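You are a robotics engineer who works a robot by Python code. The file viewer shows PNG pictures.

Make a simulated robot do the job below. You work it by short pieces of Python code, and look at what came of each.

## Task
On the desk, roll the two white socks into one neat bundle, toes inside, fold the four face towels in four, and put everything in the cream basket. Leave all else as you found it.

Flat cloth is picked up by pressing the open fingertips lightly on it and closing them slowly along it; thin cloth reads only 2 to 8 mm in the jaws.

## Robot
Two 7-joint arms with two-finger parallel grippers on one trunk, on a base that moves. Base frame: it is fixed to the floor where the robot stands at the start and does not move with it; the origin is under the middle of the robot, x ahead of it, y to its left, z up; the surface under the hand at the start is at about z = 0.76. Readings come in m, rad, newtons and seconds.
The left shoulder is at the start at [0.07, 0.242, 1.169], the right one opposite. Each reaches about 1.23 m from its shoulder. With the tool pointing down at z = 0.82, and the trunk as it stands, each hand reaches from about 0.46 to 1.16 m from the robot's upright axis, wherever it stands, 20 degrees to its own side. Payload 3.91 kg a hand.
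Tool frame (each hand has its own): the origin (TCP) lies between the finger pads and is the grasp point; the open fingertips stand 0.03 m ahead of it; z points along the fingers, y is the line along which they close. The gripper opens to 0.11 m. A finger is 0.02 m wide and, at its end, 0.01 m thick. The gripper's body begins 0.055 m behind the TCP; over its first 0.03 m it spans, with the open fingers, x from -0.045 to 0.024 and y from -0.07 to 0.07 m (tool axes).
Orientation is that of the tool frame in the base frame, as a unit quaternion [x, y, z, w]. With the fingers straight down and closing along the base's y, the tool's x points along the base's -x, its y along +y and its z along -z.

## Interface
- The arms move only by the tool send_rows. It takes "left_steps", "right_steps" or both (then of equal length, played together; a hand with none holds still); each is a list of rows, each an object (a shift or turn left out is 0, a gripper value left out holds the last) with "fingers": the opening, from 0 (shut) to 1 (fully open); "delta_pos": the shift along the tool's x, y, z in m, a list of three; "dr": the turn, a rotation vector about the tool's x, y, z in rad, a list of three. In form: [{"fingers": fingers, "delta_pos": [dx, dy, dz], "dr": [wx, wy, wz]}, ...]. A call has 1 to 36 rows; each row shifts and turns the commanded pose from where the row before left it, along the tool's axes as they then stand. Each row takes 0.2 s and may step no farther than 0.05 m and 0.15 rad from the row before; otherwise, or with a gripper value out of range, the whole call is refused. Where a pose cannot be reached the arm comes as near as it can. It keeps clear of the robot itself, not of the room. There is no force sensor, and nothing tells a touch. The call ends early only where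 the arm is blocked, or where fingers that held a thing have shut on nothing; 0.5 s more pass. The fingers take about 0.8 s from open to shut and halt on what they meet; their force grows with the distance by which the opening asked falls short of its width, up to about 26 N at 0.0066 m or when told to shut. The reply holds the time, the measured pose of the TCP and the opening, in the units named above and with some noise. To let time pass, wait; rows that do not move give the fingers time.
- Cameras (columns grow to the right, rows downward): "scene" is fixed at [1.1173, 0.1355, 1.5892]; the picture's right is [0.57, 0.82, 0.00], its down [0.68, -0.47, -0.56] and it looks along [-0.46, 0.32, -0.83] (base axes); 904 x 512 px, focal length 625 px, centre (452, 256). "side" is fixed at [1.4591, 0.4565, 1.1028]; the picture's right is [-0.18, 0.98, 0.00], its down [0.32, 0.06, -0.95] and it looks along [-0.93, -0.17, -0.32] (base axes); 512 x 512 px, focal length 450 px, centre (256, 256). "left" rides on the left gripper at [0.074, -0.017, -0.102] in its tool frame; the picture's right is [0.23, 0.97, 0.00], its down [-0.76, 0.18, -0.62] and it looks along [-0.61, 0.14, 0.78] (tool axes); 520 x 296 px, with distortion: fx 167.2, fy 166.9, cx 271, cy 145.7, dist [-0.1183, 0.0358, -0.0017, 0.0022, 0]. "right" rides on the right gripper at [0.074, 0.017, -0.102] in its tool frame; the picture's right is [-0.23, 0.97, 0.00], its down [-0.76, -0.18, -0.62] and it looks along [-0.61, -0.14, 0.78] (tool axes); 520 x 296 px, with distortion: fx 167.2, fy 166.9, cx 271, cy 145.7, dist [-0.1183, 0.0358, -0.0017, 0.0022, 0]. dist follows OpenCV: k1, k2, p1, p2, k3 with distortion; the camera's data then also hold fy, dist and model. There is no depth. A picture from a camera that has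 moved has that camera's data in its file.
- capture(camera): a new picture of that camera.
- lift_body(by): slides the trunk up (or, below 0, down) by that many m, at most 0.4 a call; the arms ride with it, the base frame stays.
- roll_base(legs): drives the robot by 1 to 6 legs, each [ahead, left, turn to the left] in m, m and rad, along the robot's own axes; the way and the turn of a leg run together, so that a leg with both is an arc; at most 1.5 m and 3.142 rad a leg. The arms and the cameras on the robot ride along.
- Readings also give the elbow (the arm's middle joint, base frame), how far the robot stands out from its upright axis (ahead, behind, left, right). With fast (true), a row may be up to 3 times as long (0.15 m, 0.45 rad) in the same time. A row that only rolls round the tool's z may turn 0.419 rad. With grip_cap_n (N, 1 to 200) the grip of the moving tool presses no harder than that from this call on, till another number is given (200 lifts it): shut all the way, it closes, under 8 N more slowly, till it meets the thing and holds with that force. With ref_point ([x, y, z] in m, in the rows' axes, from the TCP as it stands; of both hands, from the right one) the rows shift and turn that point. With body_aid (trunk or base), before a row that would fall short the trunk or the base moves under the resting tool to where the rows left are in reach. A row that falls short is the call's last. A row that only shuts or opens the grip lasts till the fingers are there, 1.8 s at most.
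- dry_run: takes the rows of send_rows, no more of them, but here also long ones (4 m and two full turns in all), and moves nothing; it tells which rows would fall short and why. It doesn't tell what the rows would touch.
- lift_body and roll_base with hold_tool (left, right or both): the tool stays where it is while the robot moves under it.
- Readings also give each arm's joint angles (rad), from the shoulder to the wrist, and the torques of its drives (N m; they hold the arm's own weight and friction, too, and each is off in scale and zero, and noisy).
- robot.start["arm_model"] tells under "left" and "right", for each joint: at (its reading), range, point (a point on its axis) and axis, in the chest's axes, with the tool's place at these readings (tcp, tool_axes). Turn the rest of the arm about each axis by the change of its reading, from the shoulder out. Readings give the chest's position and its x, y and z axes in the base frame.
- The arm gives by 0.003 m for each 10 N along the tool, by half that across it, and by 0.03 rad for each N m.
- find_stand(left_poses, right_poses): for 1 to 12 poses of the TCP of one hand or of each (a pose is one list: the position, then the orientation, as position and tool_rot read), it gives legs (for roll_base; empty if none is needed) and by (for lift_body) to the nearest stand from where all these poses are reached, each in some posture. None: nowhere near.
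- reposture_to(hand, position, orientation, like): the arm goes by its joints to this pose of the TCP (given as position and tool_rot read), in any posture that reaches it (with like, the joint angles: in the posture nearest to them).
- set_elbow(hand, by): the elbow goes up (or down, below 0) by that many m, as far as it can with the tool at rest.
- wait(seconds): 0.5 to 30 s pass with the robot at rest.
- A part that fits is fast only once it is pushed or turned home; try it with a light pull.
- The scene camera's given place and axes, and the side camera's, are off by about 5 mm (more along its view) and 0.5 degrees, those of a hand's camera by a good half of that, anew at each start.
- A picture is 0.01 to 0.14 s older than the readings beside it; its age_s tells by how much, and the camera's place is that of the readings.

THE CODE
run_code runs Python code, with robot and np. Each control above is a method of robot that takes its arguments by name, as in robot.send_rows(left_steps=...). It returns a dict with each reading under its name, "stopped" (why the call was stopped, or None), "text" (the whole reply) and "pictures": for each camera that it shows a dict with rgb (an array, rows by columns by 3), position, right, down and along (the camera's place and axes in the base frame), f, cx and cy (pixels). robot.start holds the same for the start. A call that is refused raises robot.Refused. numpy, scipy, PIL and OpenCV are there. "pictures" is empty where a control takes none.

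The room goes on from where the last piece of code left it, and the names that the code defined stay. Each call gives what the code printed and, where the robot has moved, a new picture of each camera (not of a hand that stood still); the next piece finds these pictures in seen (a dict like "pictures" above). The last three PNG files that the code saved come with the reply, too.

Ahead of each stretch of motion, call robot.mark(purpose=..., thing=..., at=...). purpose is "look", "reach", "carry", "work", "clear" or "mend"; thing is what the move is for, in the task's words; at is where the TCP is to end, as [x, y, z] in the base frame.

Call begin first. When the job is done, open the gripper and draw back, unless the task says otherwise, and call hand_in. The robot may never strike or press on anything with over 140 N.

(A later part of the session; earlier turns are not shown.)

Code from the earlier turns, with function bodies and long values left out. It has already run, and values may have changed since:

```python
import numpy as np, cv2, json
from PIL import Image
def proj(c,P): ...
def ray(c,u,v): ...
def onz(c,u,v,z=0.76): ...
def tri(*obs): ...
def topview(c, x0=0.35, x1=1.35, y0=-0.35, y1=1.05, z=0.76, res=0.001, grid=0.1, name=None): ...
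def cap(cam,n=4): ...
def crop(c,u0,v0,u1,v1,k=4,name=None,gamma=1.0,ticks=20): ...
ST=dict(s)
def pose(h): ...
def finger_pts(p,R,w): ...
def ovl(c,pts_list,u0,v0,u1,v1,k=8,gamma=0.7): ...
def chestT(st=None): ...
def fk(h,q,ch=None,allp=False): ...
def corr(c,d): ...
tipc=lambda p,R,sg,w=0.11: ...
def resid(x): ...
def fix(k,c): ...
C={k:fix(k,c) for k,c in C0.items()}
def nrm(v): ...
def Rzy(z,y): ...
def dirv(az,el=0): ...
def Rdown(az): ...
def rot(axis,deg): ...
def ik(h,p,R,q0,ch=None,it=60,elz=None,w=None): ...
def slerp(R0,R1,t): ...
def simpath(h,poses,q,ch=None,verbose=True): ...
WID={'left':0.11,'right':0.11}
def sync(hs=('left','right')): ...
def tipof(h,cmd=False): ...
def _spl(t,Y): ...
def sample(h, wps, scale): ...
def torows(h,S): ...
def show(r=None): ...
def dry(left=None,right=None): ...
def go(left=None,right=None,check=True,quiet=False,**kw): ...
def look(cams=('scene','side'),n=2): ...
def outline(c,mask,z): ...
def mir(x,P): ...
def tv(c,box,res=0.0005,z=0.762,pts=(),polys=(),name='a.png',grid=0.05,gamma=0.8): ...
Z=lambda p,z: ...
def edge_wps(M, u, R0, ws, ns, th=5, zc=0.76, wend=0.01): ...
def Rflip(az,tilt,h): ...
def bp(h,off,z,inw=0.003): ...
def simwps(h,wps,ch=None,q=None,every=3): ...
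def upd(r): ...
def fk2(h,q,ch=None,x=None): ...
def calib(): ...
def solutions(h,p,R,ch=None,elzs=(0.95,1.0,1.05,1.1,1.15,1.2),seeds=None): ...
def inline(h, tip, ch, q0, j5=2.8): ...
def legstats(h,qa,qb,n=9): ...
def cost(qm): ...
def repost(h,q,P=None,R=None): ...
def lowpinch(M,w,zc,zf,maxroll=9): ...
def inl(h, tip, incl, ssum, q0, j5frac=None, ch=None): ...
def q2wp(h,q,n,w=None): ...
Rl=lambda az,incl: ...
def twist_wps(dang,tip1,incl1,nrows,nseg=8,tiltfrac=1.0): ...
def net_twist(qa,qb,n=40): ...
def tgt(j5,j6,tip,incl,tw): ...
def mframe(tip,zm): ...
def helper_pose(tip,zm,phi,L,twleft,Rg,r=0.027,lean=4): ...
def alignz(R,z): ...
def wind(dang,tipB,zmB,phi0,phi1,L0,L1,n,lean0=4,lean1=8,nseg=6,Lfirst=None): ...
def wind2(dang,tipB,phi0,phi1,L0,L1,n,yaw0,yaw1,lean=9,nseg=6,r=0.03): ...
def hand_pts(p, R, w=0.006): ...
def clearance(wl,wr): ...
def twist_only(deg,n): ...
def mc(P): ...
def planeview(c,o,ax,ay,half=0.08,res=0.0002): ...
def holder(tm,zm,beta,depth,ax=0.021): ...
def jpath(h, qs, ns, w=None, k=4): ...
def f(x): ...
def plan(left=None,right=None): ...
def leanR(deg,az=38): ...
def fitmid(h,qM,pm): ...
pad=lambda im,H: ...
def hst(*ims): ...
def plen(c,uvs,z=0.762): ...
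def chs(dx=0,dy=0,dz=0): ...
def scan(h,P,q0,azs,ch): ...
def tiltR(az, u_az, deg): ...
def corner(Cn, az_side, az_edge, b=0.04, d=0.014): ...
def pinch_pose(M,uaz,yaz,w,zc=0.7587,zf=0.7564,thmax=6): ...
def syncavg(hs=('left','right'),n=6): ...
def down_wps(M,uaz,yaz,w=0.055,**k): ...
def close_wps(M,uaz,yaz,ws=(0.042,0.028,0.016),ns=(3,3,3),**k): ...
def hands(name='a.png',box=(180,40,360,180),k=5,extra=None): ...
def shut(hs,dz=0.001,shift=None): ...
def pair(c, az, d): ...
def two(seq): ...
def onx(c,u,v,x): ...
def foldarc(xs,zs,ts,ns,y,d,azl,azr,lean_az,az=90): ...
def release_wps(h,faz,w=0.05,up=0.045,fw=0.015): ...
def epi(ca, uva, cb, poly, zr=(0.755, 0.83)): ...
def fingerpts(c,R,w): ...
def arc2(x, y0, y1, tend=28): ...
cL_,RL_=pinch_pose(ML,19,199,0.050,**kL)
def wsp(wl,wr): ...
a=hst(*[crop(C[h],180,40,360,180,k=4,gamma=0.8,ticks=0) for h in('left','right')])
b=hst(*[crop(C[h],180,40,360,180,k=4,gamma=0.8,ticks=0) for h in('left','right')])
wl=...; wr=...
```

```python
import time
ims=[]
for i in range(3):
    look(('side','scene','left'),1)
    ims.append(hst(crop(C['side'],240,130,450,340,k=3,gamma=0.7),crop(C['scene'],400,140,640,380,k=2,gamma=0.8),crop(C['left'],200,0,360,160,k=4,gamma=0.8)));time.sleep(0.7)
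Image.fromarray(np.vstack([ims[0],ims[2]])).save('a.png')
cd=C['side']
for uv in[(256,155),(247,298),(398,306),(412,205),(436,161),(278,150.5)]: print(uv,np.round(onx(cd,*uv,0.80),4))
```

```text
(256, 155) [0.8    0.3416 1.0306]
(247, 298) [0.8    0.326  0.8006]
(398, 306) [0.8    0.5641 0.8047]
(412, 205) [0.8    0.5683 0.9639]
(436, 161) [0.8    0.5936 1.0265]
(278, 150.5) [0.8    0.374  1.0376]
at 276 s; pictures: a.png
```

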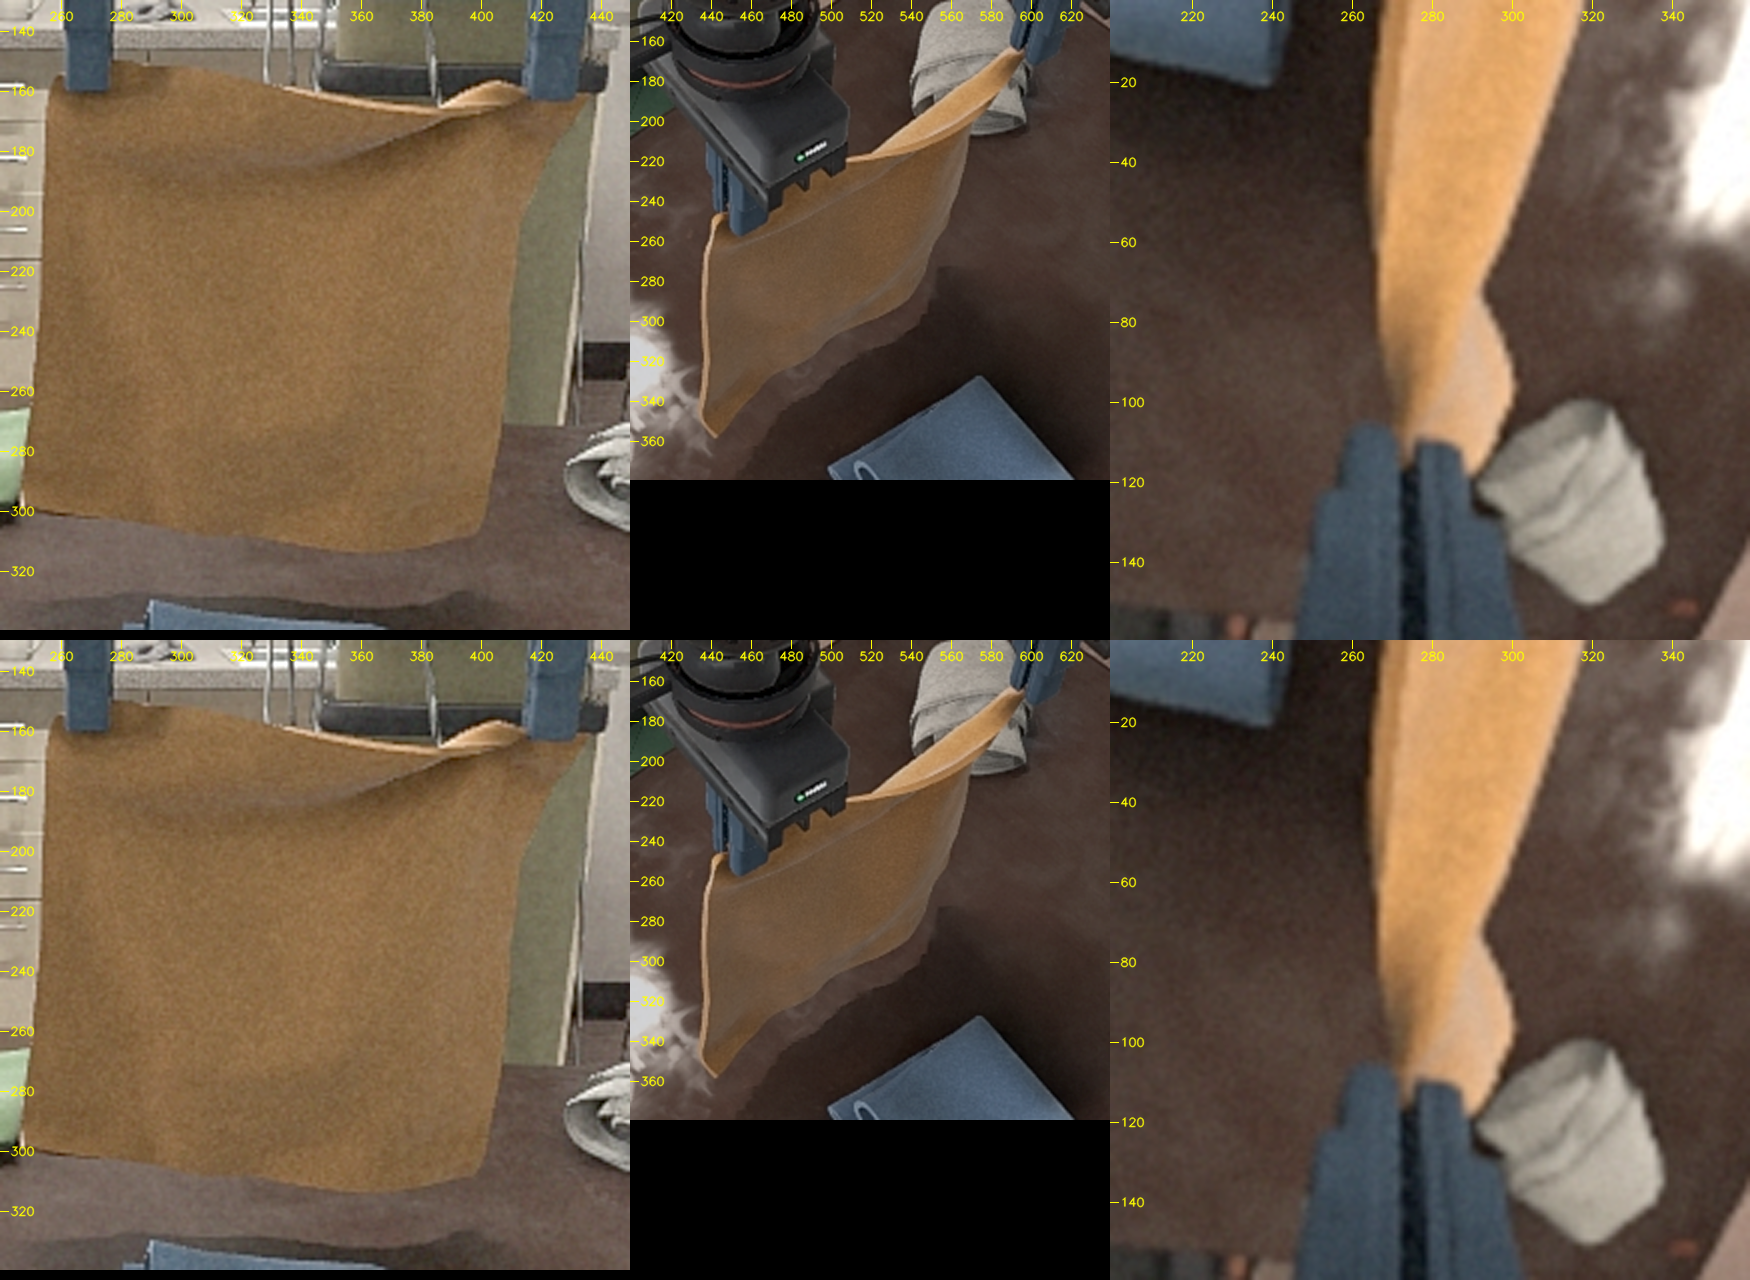

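```python
print(tri((C['side'],246.5,300),(C['scene'],442,358)))
seq=[(2,0.785,0.995),(3,0.725,0.935),(3,0.655,0.87),(4,0.595,0.825)]
wl=[];wr=[]
for i,(n,x,z) in enumerate(seq):
    t=i/3;wl.append((n,(x-0.004*t,0.583,z+0.005*(1-t)),None,None));wr.append((n,(x+0.004*t,0.366,z-0.005*(1-t)),None,None))
simwps('left',wl,every=12);simwps('right',wr,every=12)
go(wl,wr)
look(('left','right','side','scene'),3)
Image.fromarray(hst(tv(C['side'],(0.55,0.87,0.28,0.66),name=None),tv(C['scene'],(0.55,0.87,0.28,0.66),name=None))).save('a.png')
```

```text
(array([0.81365651, 0.32847557, 0.8035688 ]), array([0.0007, 0.0007]))
left 11 [0.59 0.58 0.86] [ 0.89  0.47 -1.58  2.13 -2.26  1.62  0.07] err 0.000 elb [0.6  1.08 1.04]
right 11 [0.6  0.37 0.86] [ 1.3   1.07 -2.04  2.3   0.95 -1.16 -0.16] err 0.000 elb [ 0.5  -0.07  1.26]
dry 12 rows: every row is in reach
left tip [0.59   0.5817 0.8235] err mm [-1.  -1.2 -1.5] rad 0.005 w 0.0028 q [ 0.89  0.47 -1.58  2.13 -2.26  1.62  0.07] elb [0.59 1.08 1.05] tq [34.2  1.4 13.8  9.1 -0.1  0.1  0.2]
right tip [0.599  0.3667 0.8254] err mm [-0.1  0.5  0.4] rad 0.007 w 0.0049 q [ 1.3   1.07 -2.04  2.3   0.95 -1.16 -0.16] elb [ 0.48 -0.07  1.27] tq [26.3 12.6  6.9  7.1  0.4  0.2 -0.2]
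at 279 s; pictures: scene, right, left, side, a.png
```

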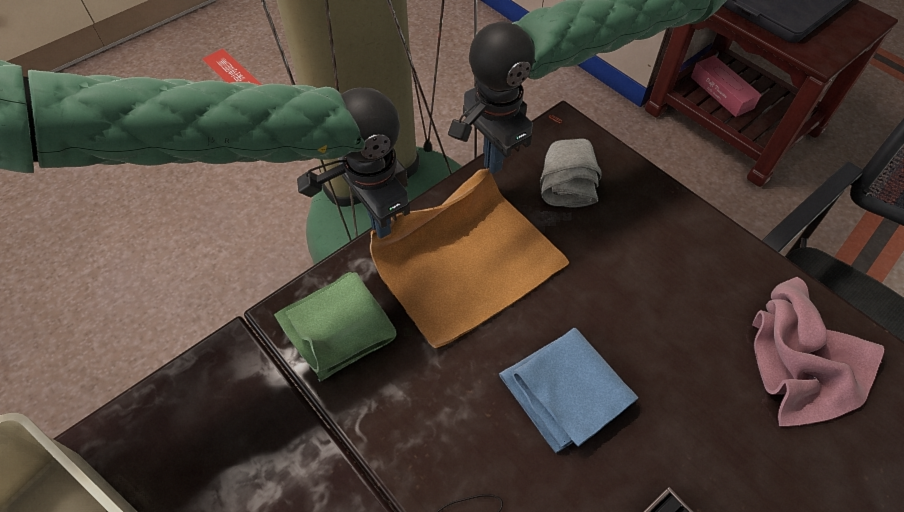

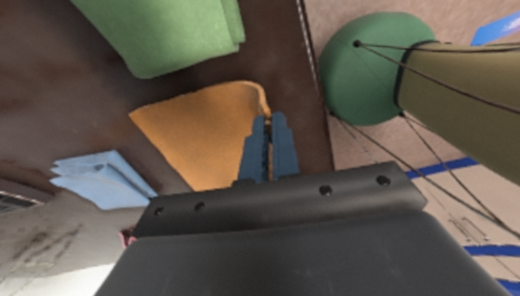

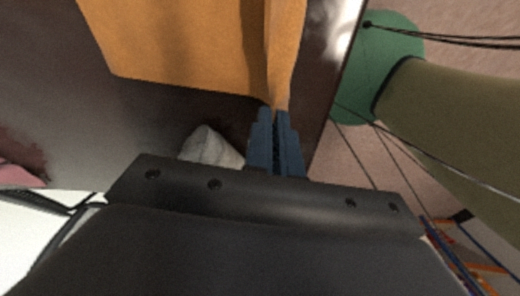

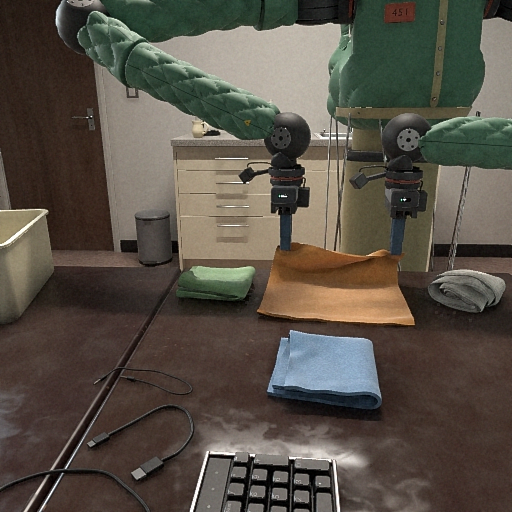

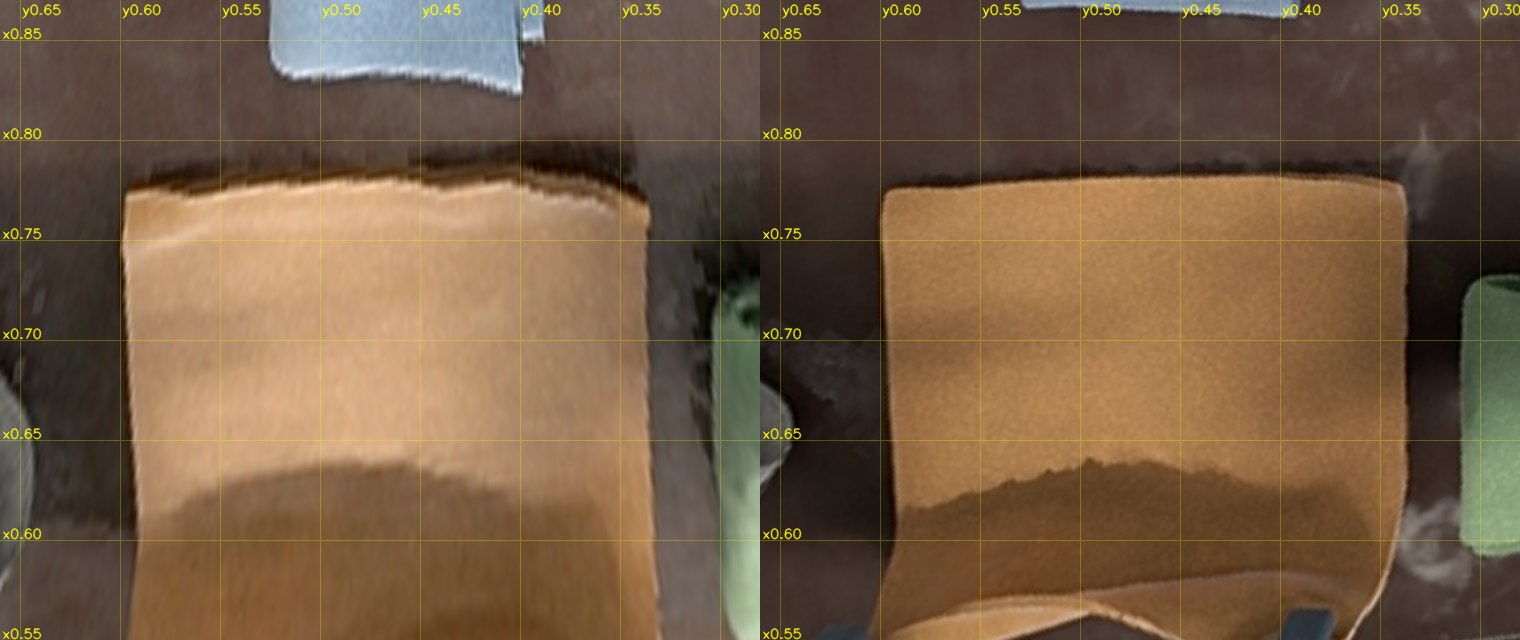

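```python
look(('left','right','side','scene'),6)
Image.fromarray(hst(crop(C['scene'],355,160,520,290,k=7,gamma=0.7,ticks=10),crop(C['right'],220,70,310,160,k=9,gamma=0.7,ticks=10))).save('a.png')
crop(C['side'],255,225,420,330,k=10,gamma=0.7,ticks=10,name='b.png')
crop(C['left'],220,0,340,160,k=6,gamma=0.7,ticks=10,name='c.png');0
```

```text
at 279 s; pictures: a.png, b.png, c.png
```

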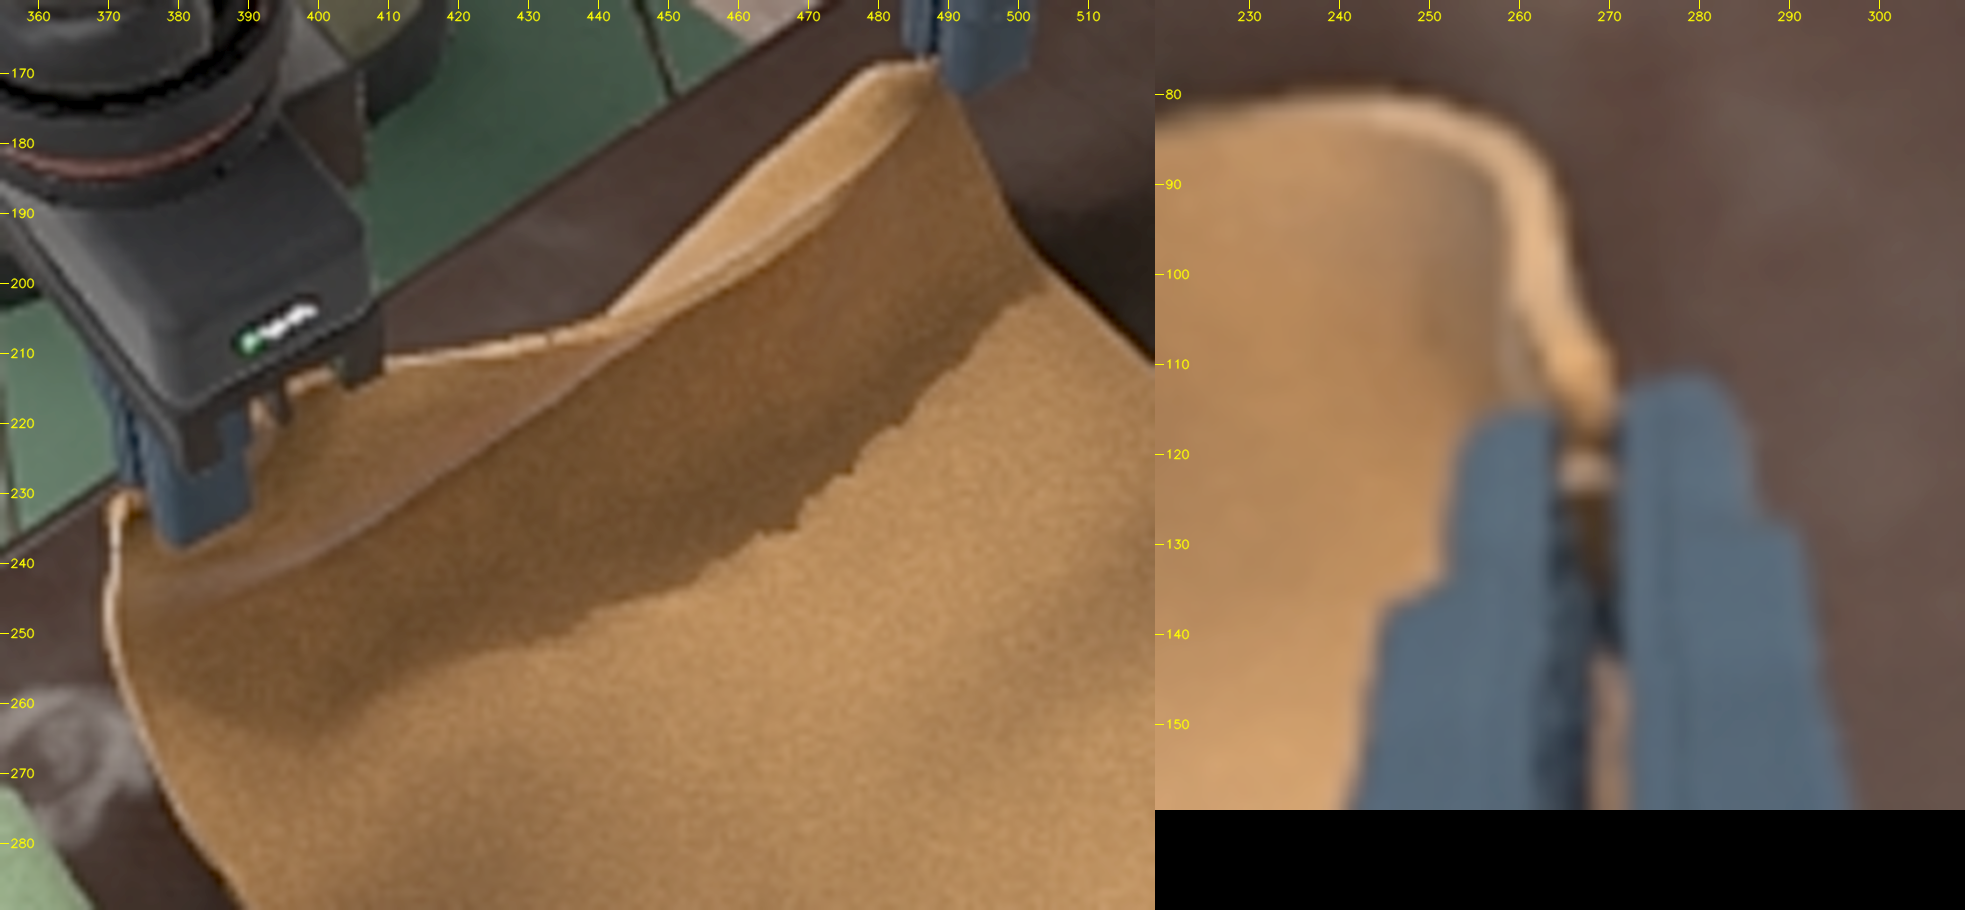

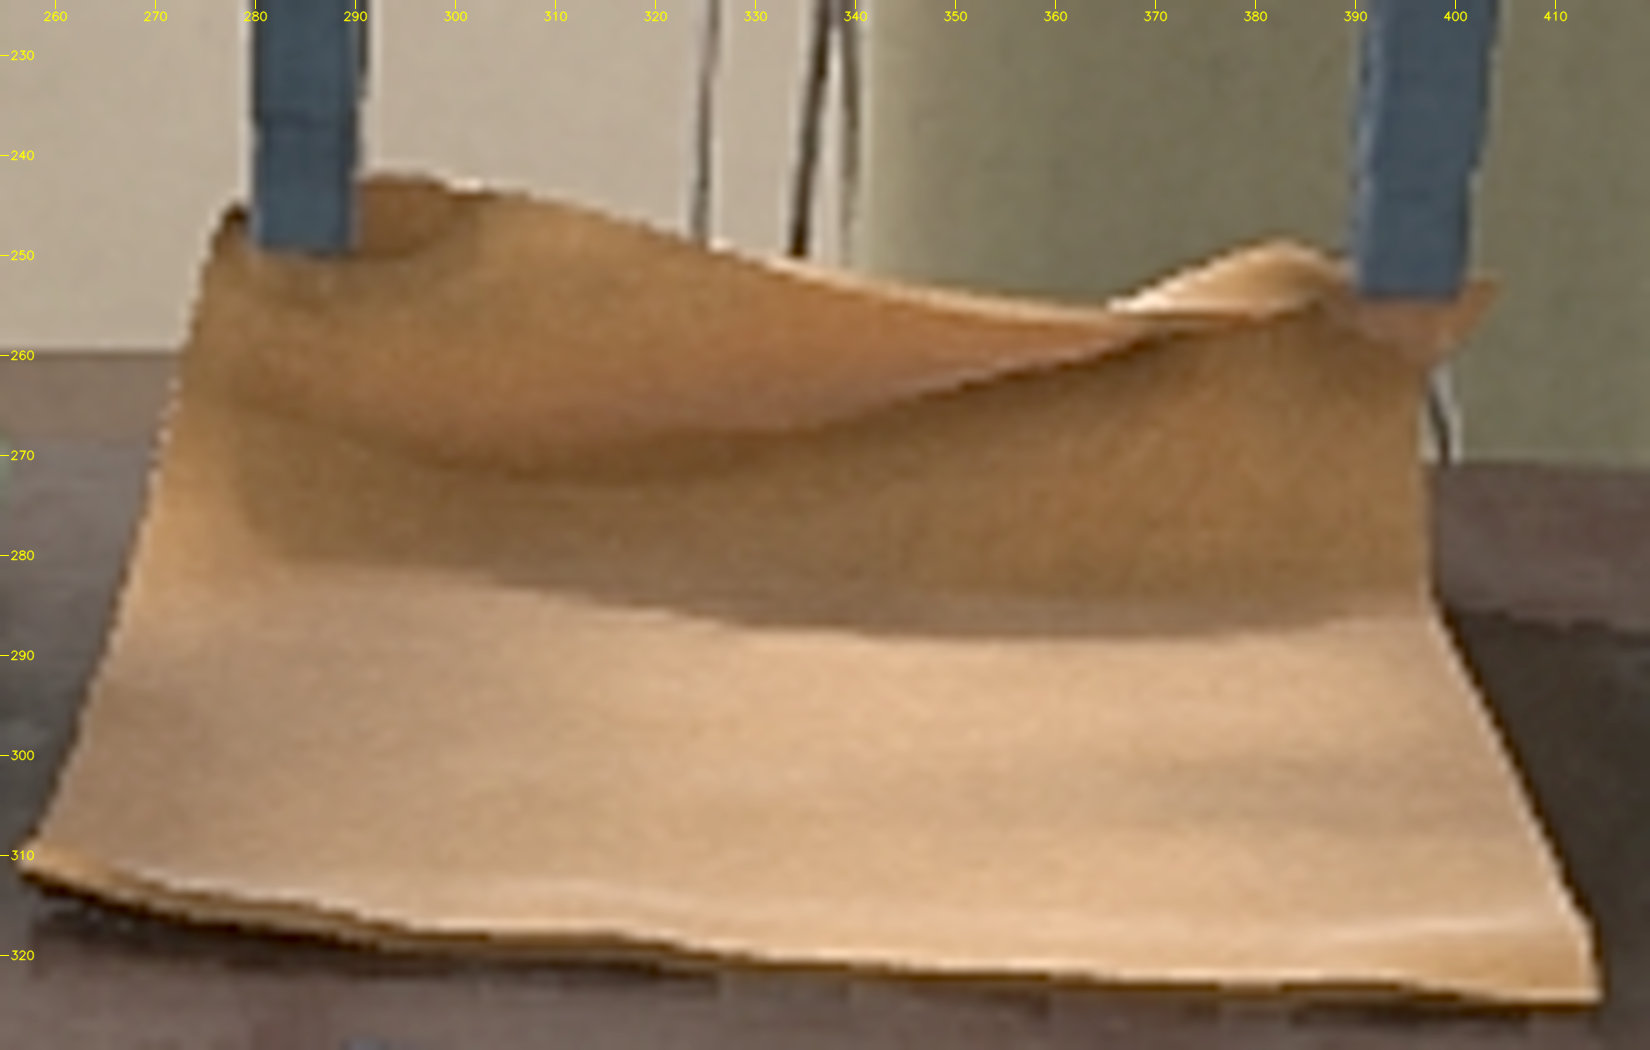

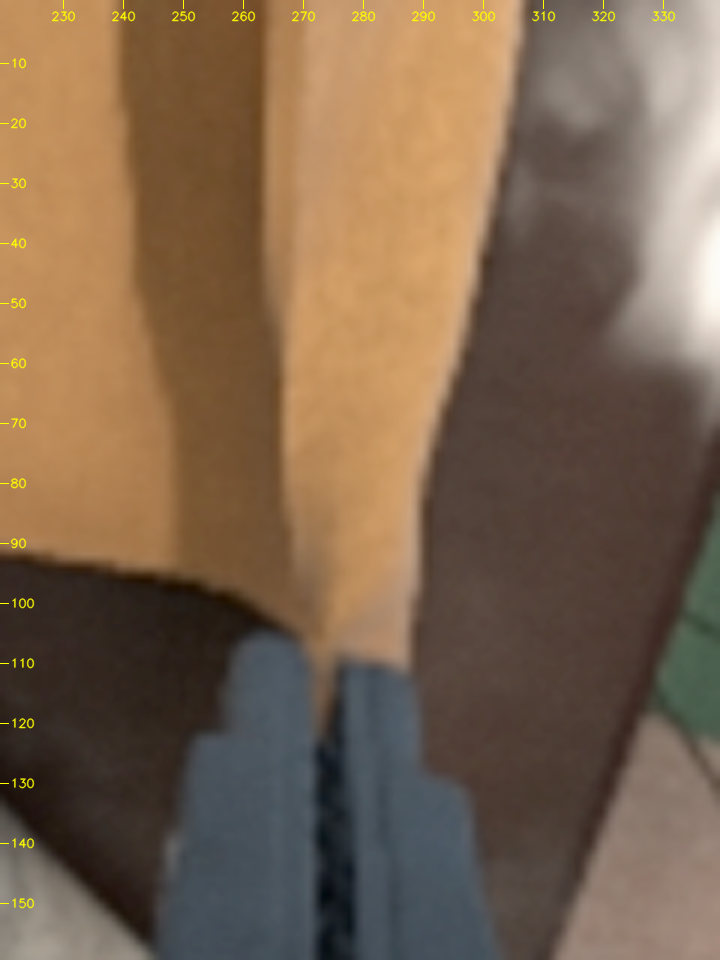

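```python
xs=[0.625,0.665,0.72,0.755,0.766];zs=[0.85,0.862,0.838,0.80,0.776];ts=[3,8,15,20,22]
wl=[(2,(x+0.001,0.583,z),tiltR(180,180,t),None) for x,z,t in zip(xs,zs,ts)]
wr=[(2,(x-0.001,0.363,z),tiltR(180,180,t),None) for x,z,t in zip(xs,zs,ts)]
ql,el=simwps('left',wl,every=3);qr,er=simwps('right',wr,every=10)
robot.mark(purpose='work',thing='orange face towel',at=[0.778,0.583,0.804])
go(wl,wr)
look(('left','right','side','scene'),3)
Image.fromarray(hst(tv(C['left'],(0.6,0.85,0.40,0.64),z=0.765,name=None),tv(C['scene'],(0.6,0.85,0.3,0.64),z=0.765,name=None),tv(C['right'],(0.6,0.85,0.3,0.53),z=0.765,name=None))).save('a.png')
crop(C['side'],245,260,430,345,k=8,gamma=0.7,ticks=10,name='b.png');0
```

```text
left 2 [0.65 0.58 0.89] [ 0.95  0.46 -1.5   2.05 -2.07  1.63 -0.03] err 0.000 elb [0.62 1.08 1.07]
left 5 [0.73 0.58 0.87] [ 0.97  0.42 -1.45  1.8  -1.88  1.62 -0.23] err 0.000 elb [0.63 1.06 1.08]
left 8 [0.77 0.58 0.81] [ 0.96  0.37 -1.44  1.58 -1.81  1.61 -0.38] err 0.000 elb [0.63 1.03 1.06]
left 9 [0.78 0.58 0.8 ] [ 0.95  0.36 -1.45  1.55 -1.8   1.6  -0.41] err 0.000 elb [0.63 1.03 1.06]
right 9 [0.78 0.36 0.8 ] [ 1.32  0.81 -1.97  1.72  1.62 -1.26 -0.68] err 0.000 elb [0.6  0.02 1.24]
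dry 10 rows: every row is in reach
left tip [0.7668 0.582  0.7753] err mm [-0.4 -0.9 -0.6] rad 0.011 w 0.0028 q [ 0.95  0.36 -1.45  1.56 -1.81  1.6  -0.39] elb [0.62 1.03 1.06] tq [43.  -1.6 16.4  8.   0.2 -0.1  0.3]
right tip [0.7648 0.3632 0.7765] err mm [-0.2  0.1  0.5] rad 0.005 w 0.0049 q [ 1.32  0.82 -1.96  1.73  1.61 -1.26 -0.68] elb [0.59 0.02 1.25] tq [41.3 11.2  8.3  2.8  0.8 -0.1  0.1]
at 282 s; pictures: scene, right, left, side, a.png, b.png
```

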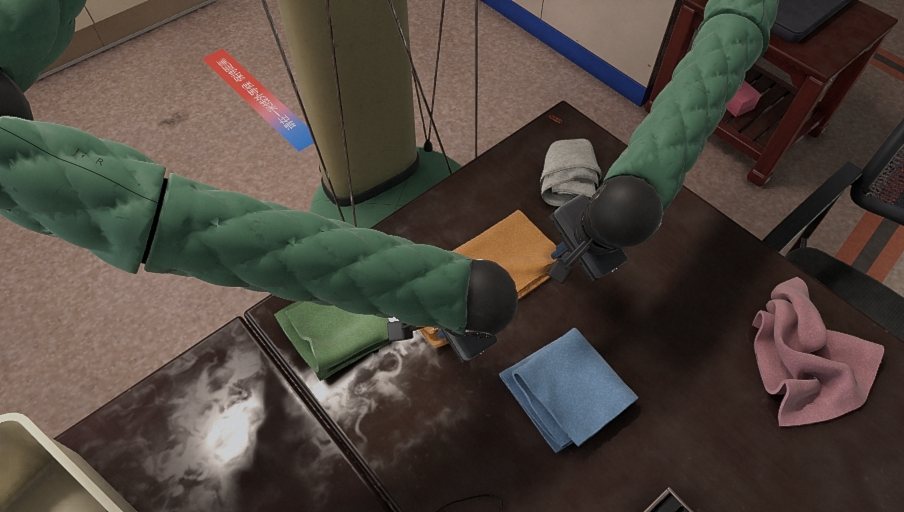

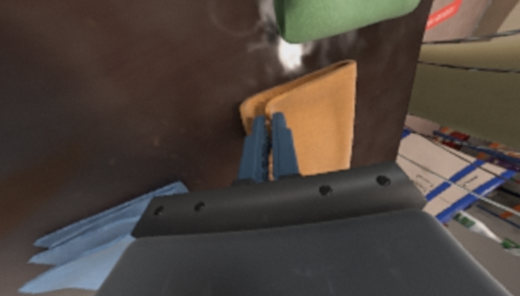

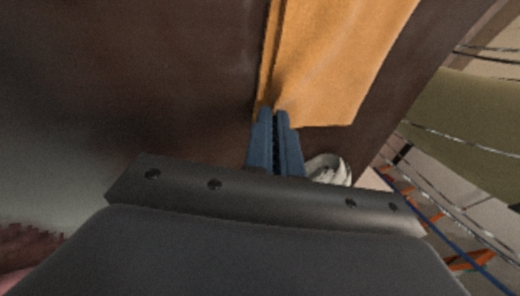

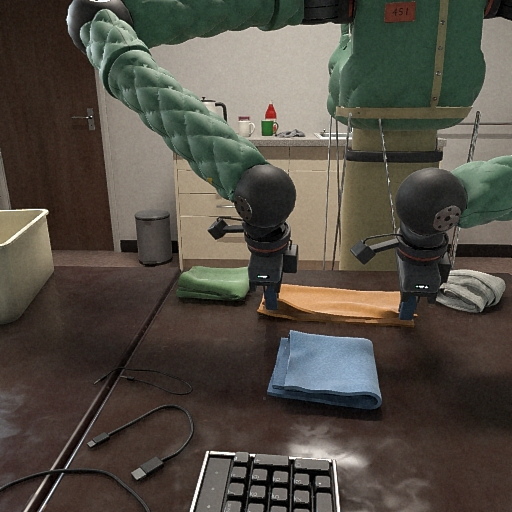

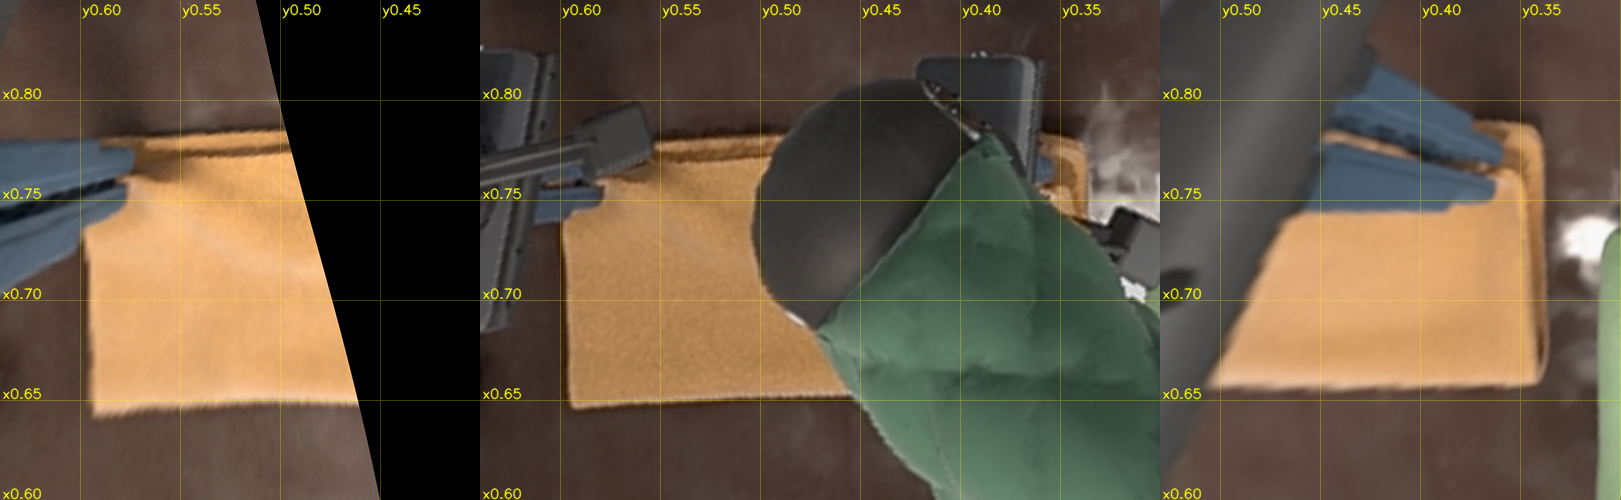

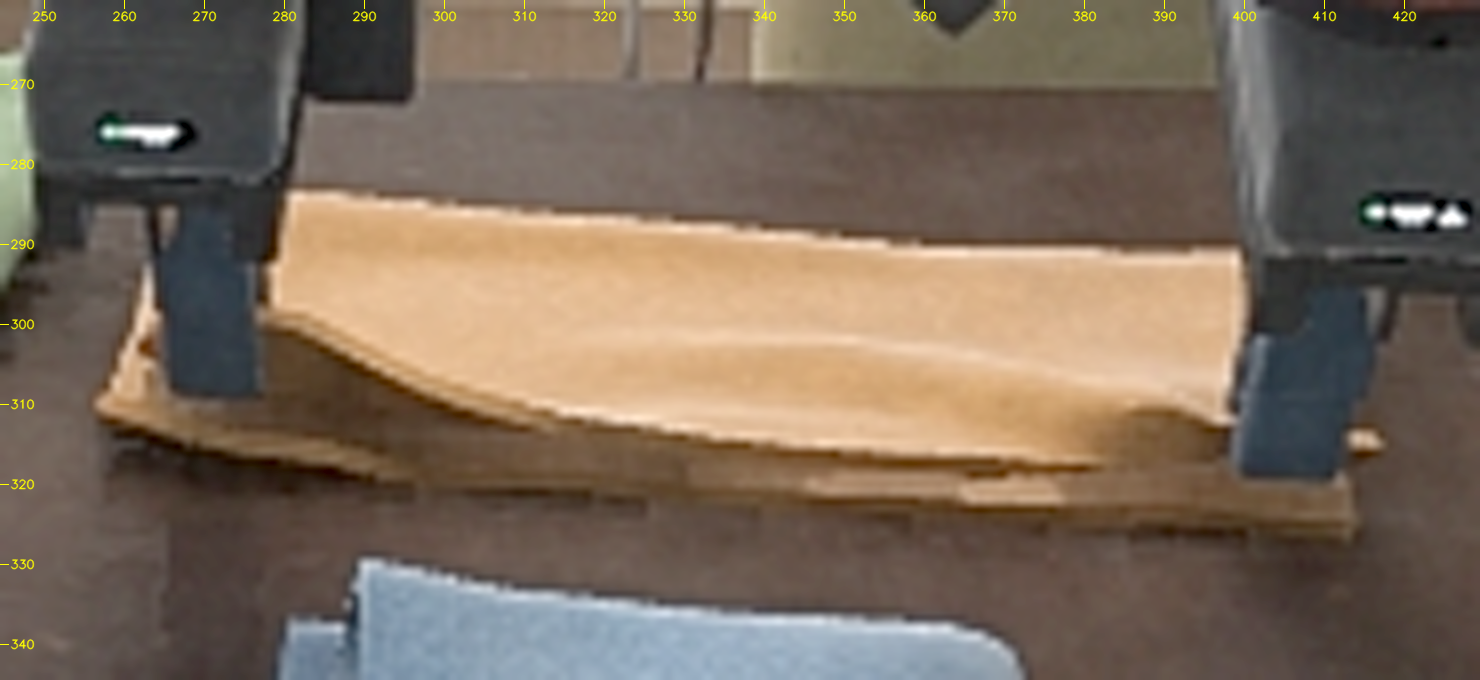

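```python
robot.mark(purpose='clear',thing='orange face towel',at=[0.8,0.58,0.85])
WID['left']=0.012;WID['right']=0.012
wl=release_wps('left',0,w=0.04,up=0.04,fw=0.008);wr=release_wps('right',0,w=0.04,up=0.04,fw=0.008)
go(wl,wr)
look(('left','right','side','scene'),3)
Image.fromarray(hst(tv(C['left'],(0.6,0.85,0.40,0.64),z=0.768,name=None),tv(C['scene'],(0.6,0.85,0.3,0.64),z=0.768,name=None),tv(C['right'],(0.6,0.85,0.3,0.53),z=0.768,name=None))).save('a.png')
crop(C['side'],245,260,430,345,k=8,gamma=0.7,ticks=10,name='b.png');0
```

```text
dry 6 rows: every row is in reach
left tip [0.792  0.5822 0.8262] err mm [-0.5 -0.7 -0.7] rad 0.010 w 0.0405 q [ 0.99  0.36 -1.4   1.57 -1.77  1.66 -0.39] elb [0.64 1.03 1.08] tq [44.3 -2.  16.7  7.   0.4  0.2  0.4]
right tip [0.7895 0.3628 0.8265] err mm [ 0.3 -0.4 -0.1] rad 0.008 w 0.0398 q [ 1.38  0.83 -1.93  1.73  1.66 -1.32 -0.69] elb [0.59 0.01 1.27] tq [40.5  8.1 10.2  1.8  0.8  0.  -0.1]
at 284 s; pictures: scene, right, left, side, a.png, b.png
```

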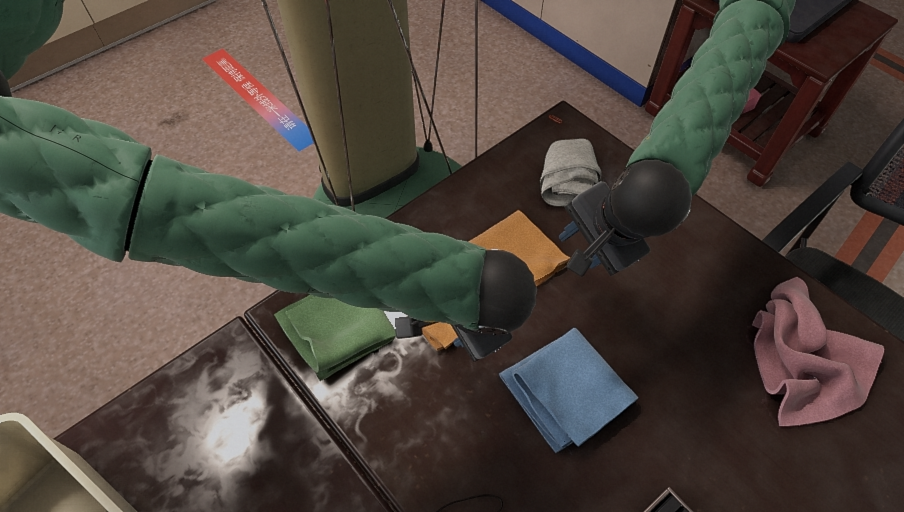

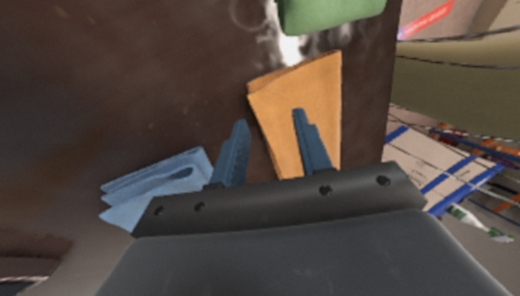

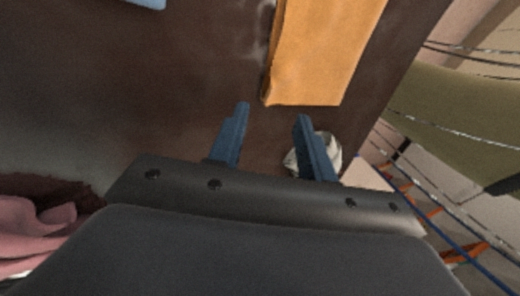

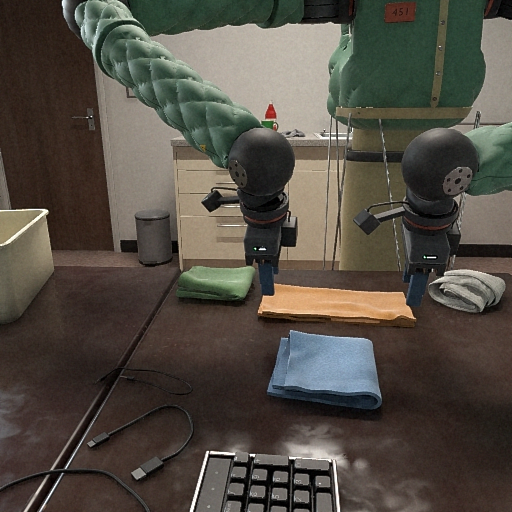

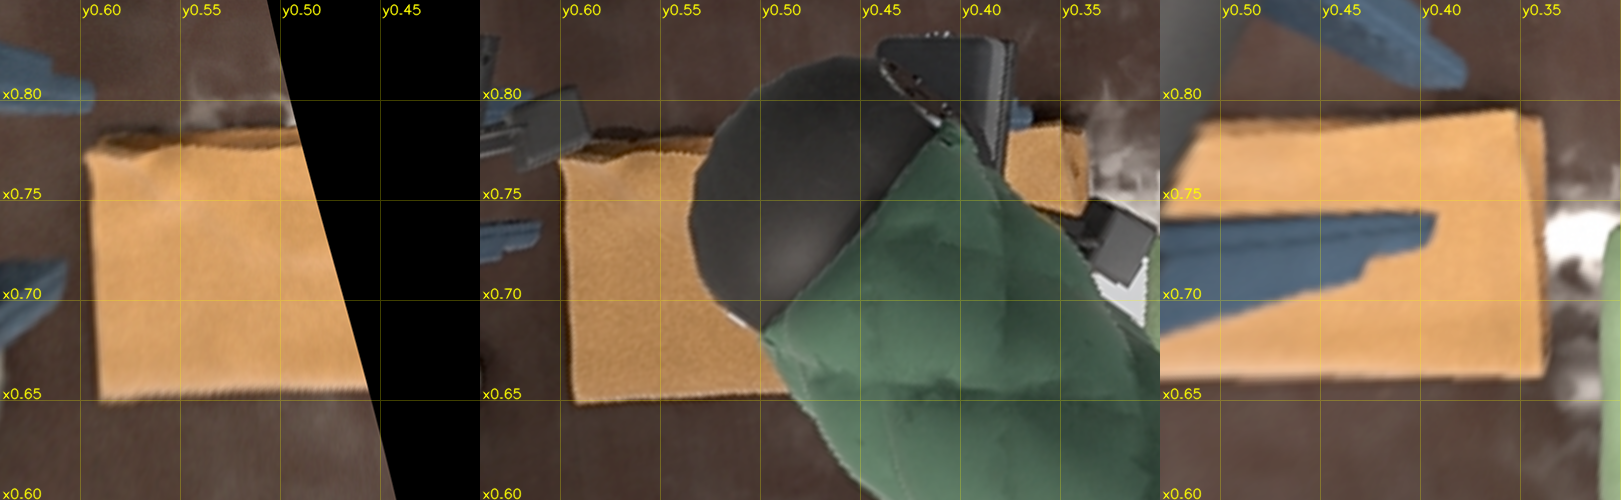

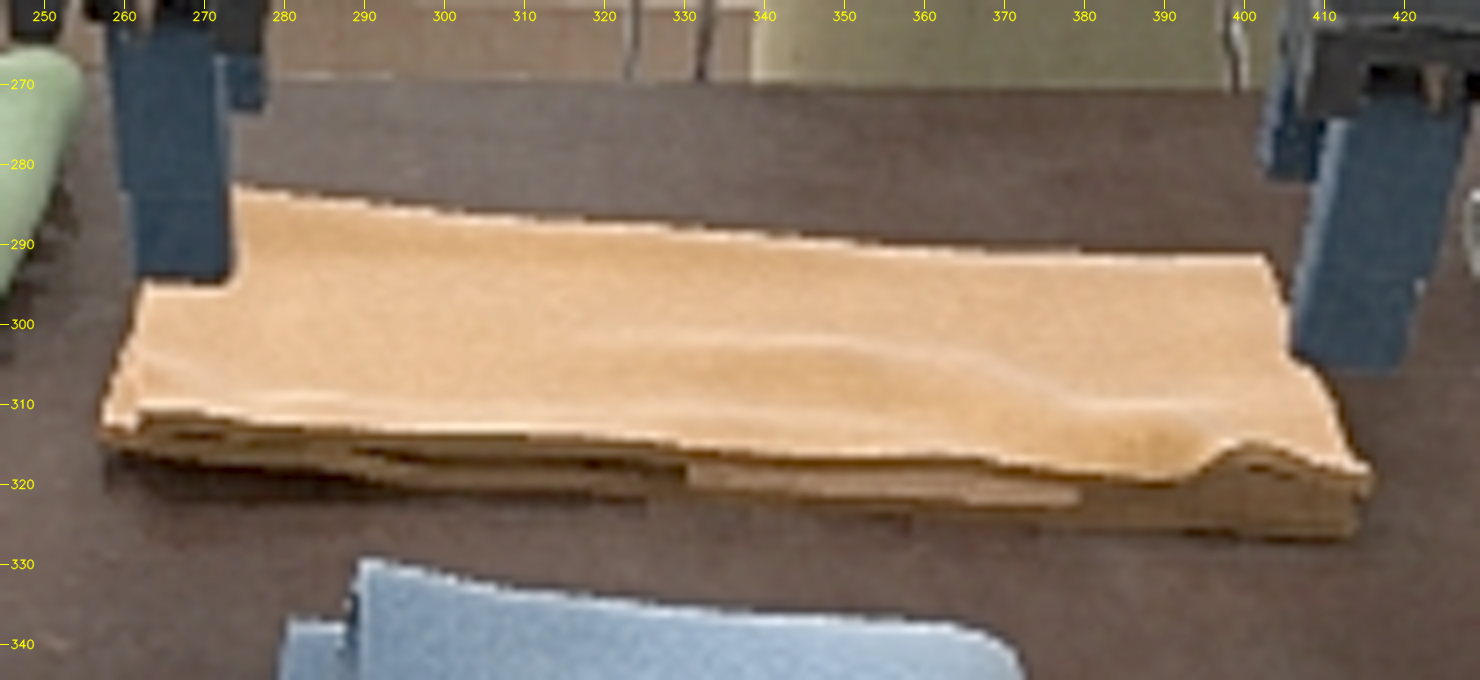

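```python
sync()
M2=np.array([0.714,0.596-0.042]);k2=dict(zc=0.7675,zf=0.7553,thmax=15)
c2,R2=pinch_pose(M2,91,91,0.058,**k2)
wl=[(9,c2+[0,0,0.03],R2,0.058),(3,c2+[0,0,0.001],R2,0.058)]
wr=[(5,(0.92,0.39,0.87),Rdown(170),0.055),(7,(1.06,0.49,0.865),Rdown(155),0.055)]
print(clearance(wl,wr));simwps('left',wl,every=4);simwps('right',wr,every=4)
robot.mark(purpose='reach',thing='orange face towel',at=[float(a) for a in c2+[0,0,0.03]])
go(wl,wr)
look(('left','right','side','scene'),2)
Image.fromarray(hst(crop(C['left'],150,20,390,190,k=4,gamma=0.8,ticks=0),crop(C['side'],340,250,460,340,k=7,gamma=0.7))).save('a.png')
```

```text
[0.063 0.077 0.097 0.121 0.13  0.152 0.178 0.203 0.216 0.224 0.233 0.241]
left 3 [0.76 0.58 0.85] [ 1.02  0.42 -1.52  1.77 -1.95  1.52 -1.  ] err 0.000 elb [0.64 1.06 1.09]
left 7 [0.72 0.59 0.83] [ 1.03  0.51 -1.63  1.92 -2.12  1.27 -1.63] err 0.000 elb [0.63 1.11 1.1 ]
left 11 [0.71 0.59 0.79] [ 1.    0.51 -1.66  1.88 -2.15  1.21 -1.68] err 0.000 elb [0.62 1.1  1.09]
right 3 [0.9  0.38 0.9 ] [ 1.44  0.79 -1.9   1.71  1.46 -1.19 -0.48] err 0.000 elb [0.62 0.03 1.29]
right 7 [0.99 0.43 0.9 ] [ 1.43  0.63 -1.86  1.48  1.48 -1.19 -0.36] err 0.000 elb [0.67 0.09 1.28]
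right 11 [1.06 0.49 0.89] [ 1.41  0.46 -1.83  1.24  1.53 -1.21 -0.32] err 0.000 elb [0.71 0.18 1.26]
dry 16 rows: every row is in reach
left tip [0.7136 0.5843 0.7664] err mm [0.2 1.1 3.1] rad 0.006 w 0.0566 q [ 1.01  0.5  -1.66  1.89 -2.15  1.22 -1.68] elb [0.61 1.1  1.1 ] tq [35.1  2.4 12.2  4.8 -0.2 -0.4  0.4]
right tip [1.0592 0.4919 0.8656] err mm [-0.9  2.   0.6] rad 0.004 w 0.0547 q [ 1.41  0.47 -1.83  1.25  1.52 -1.21 -0.32] elb [0.7  0.18 1.27] tq [54.6  5.4 10.6 -2.8  0.4  0.1 -0. ]
at 287 s; pictures: scene, right, left, side, a.png
```

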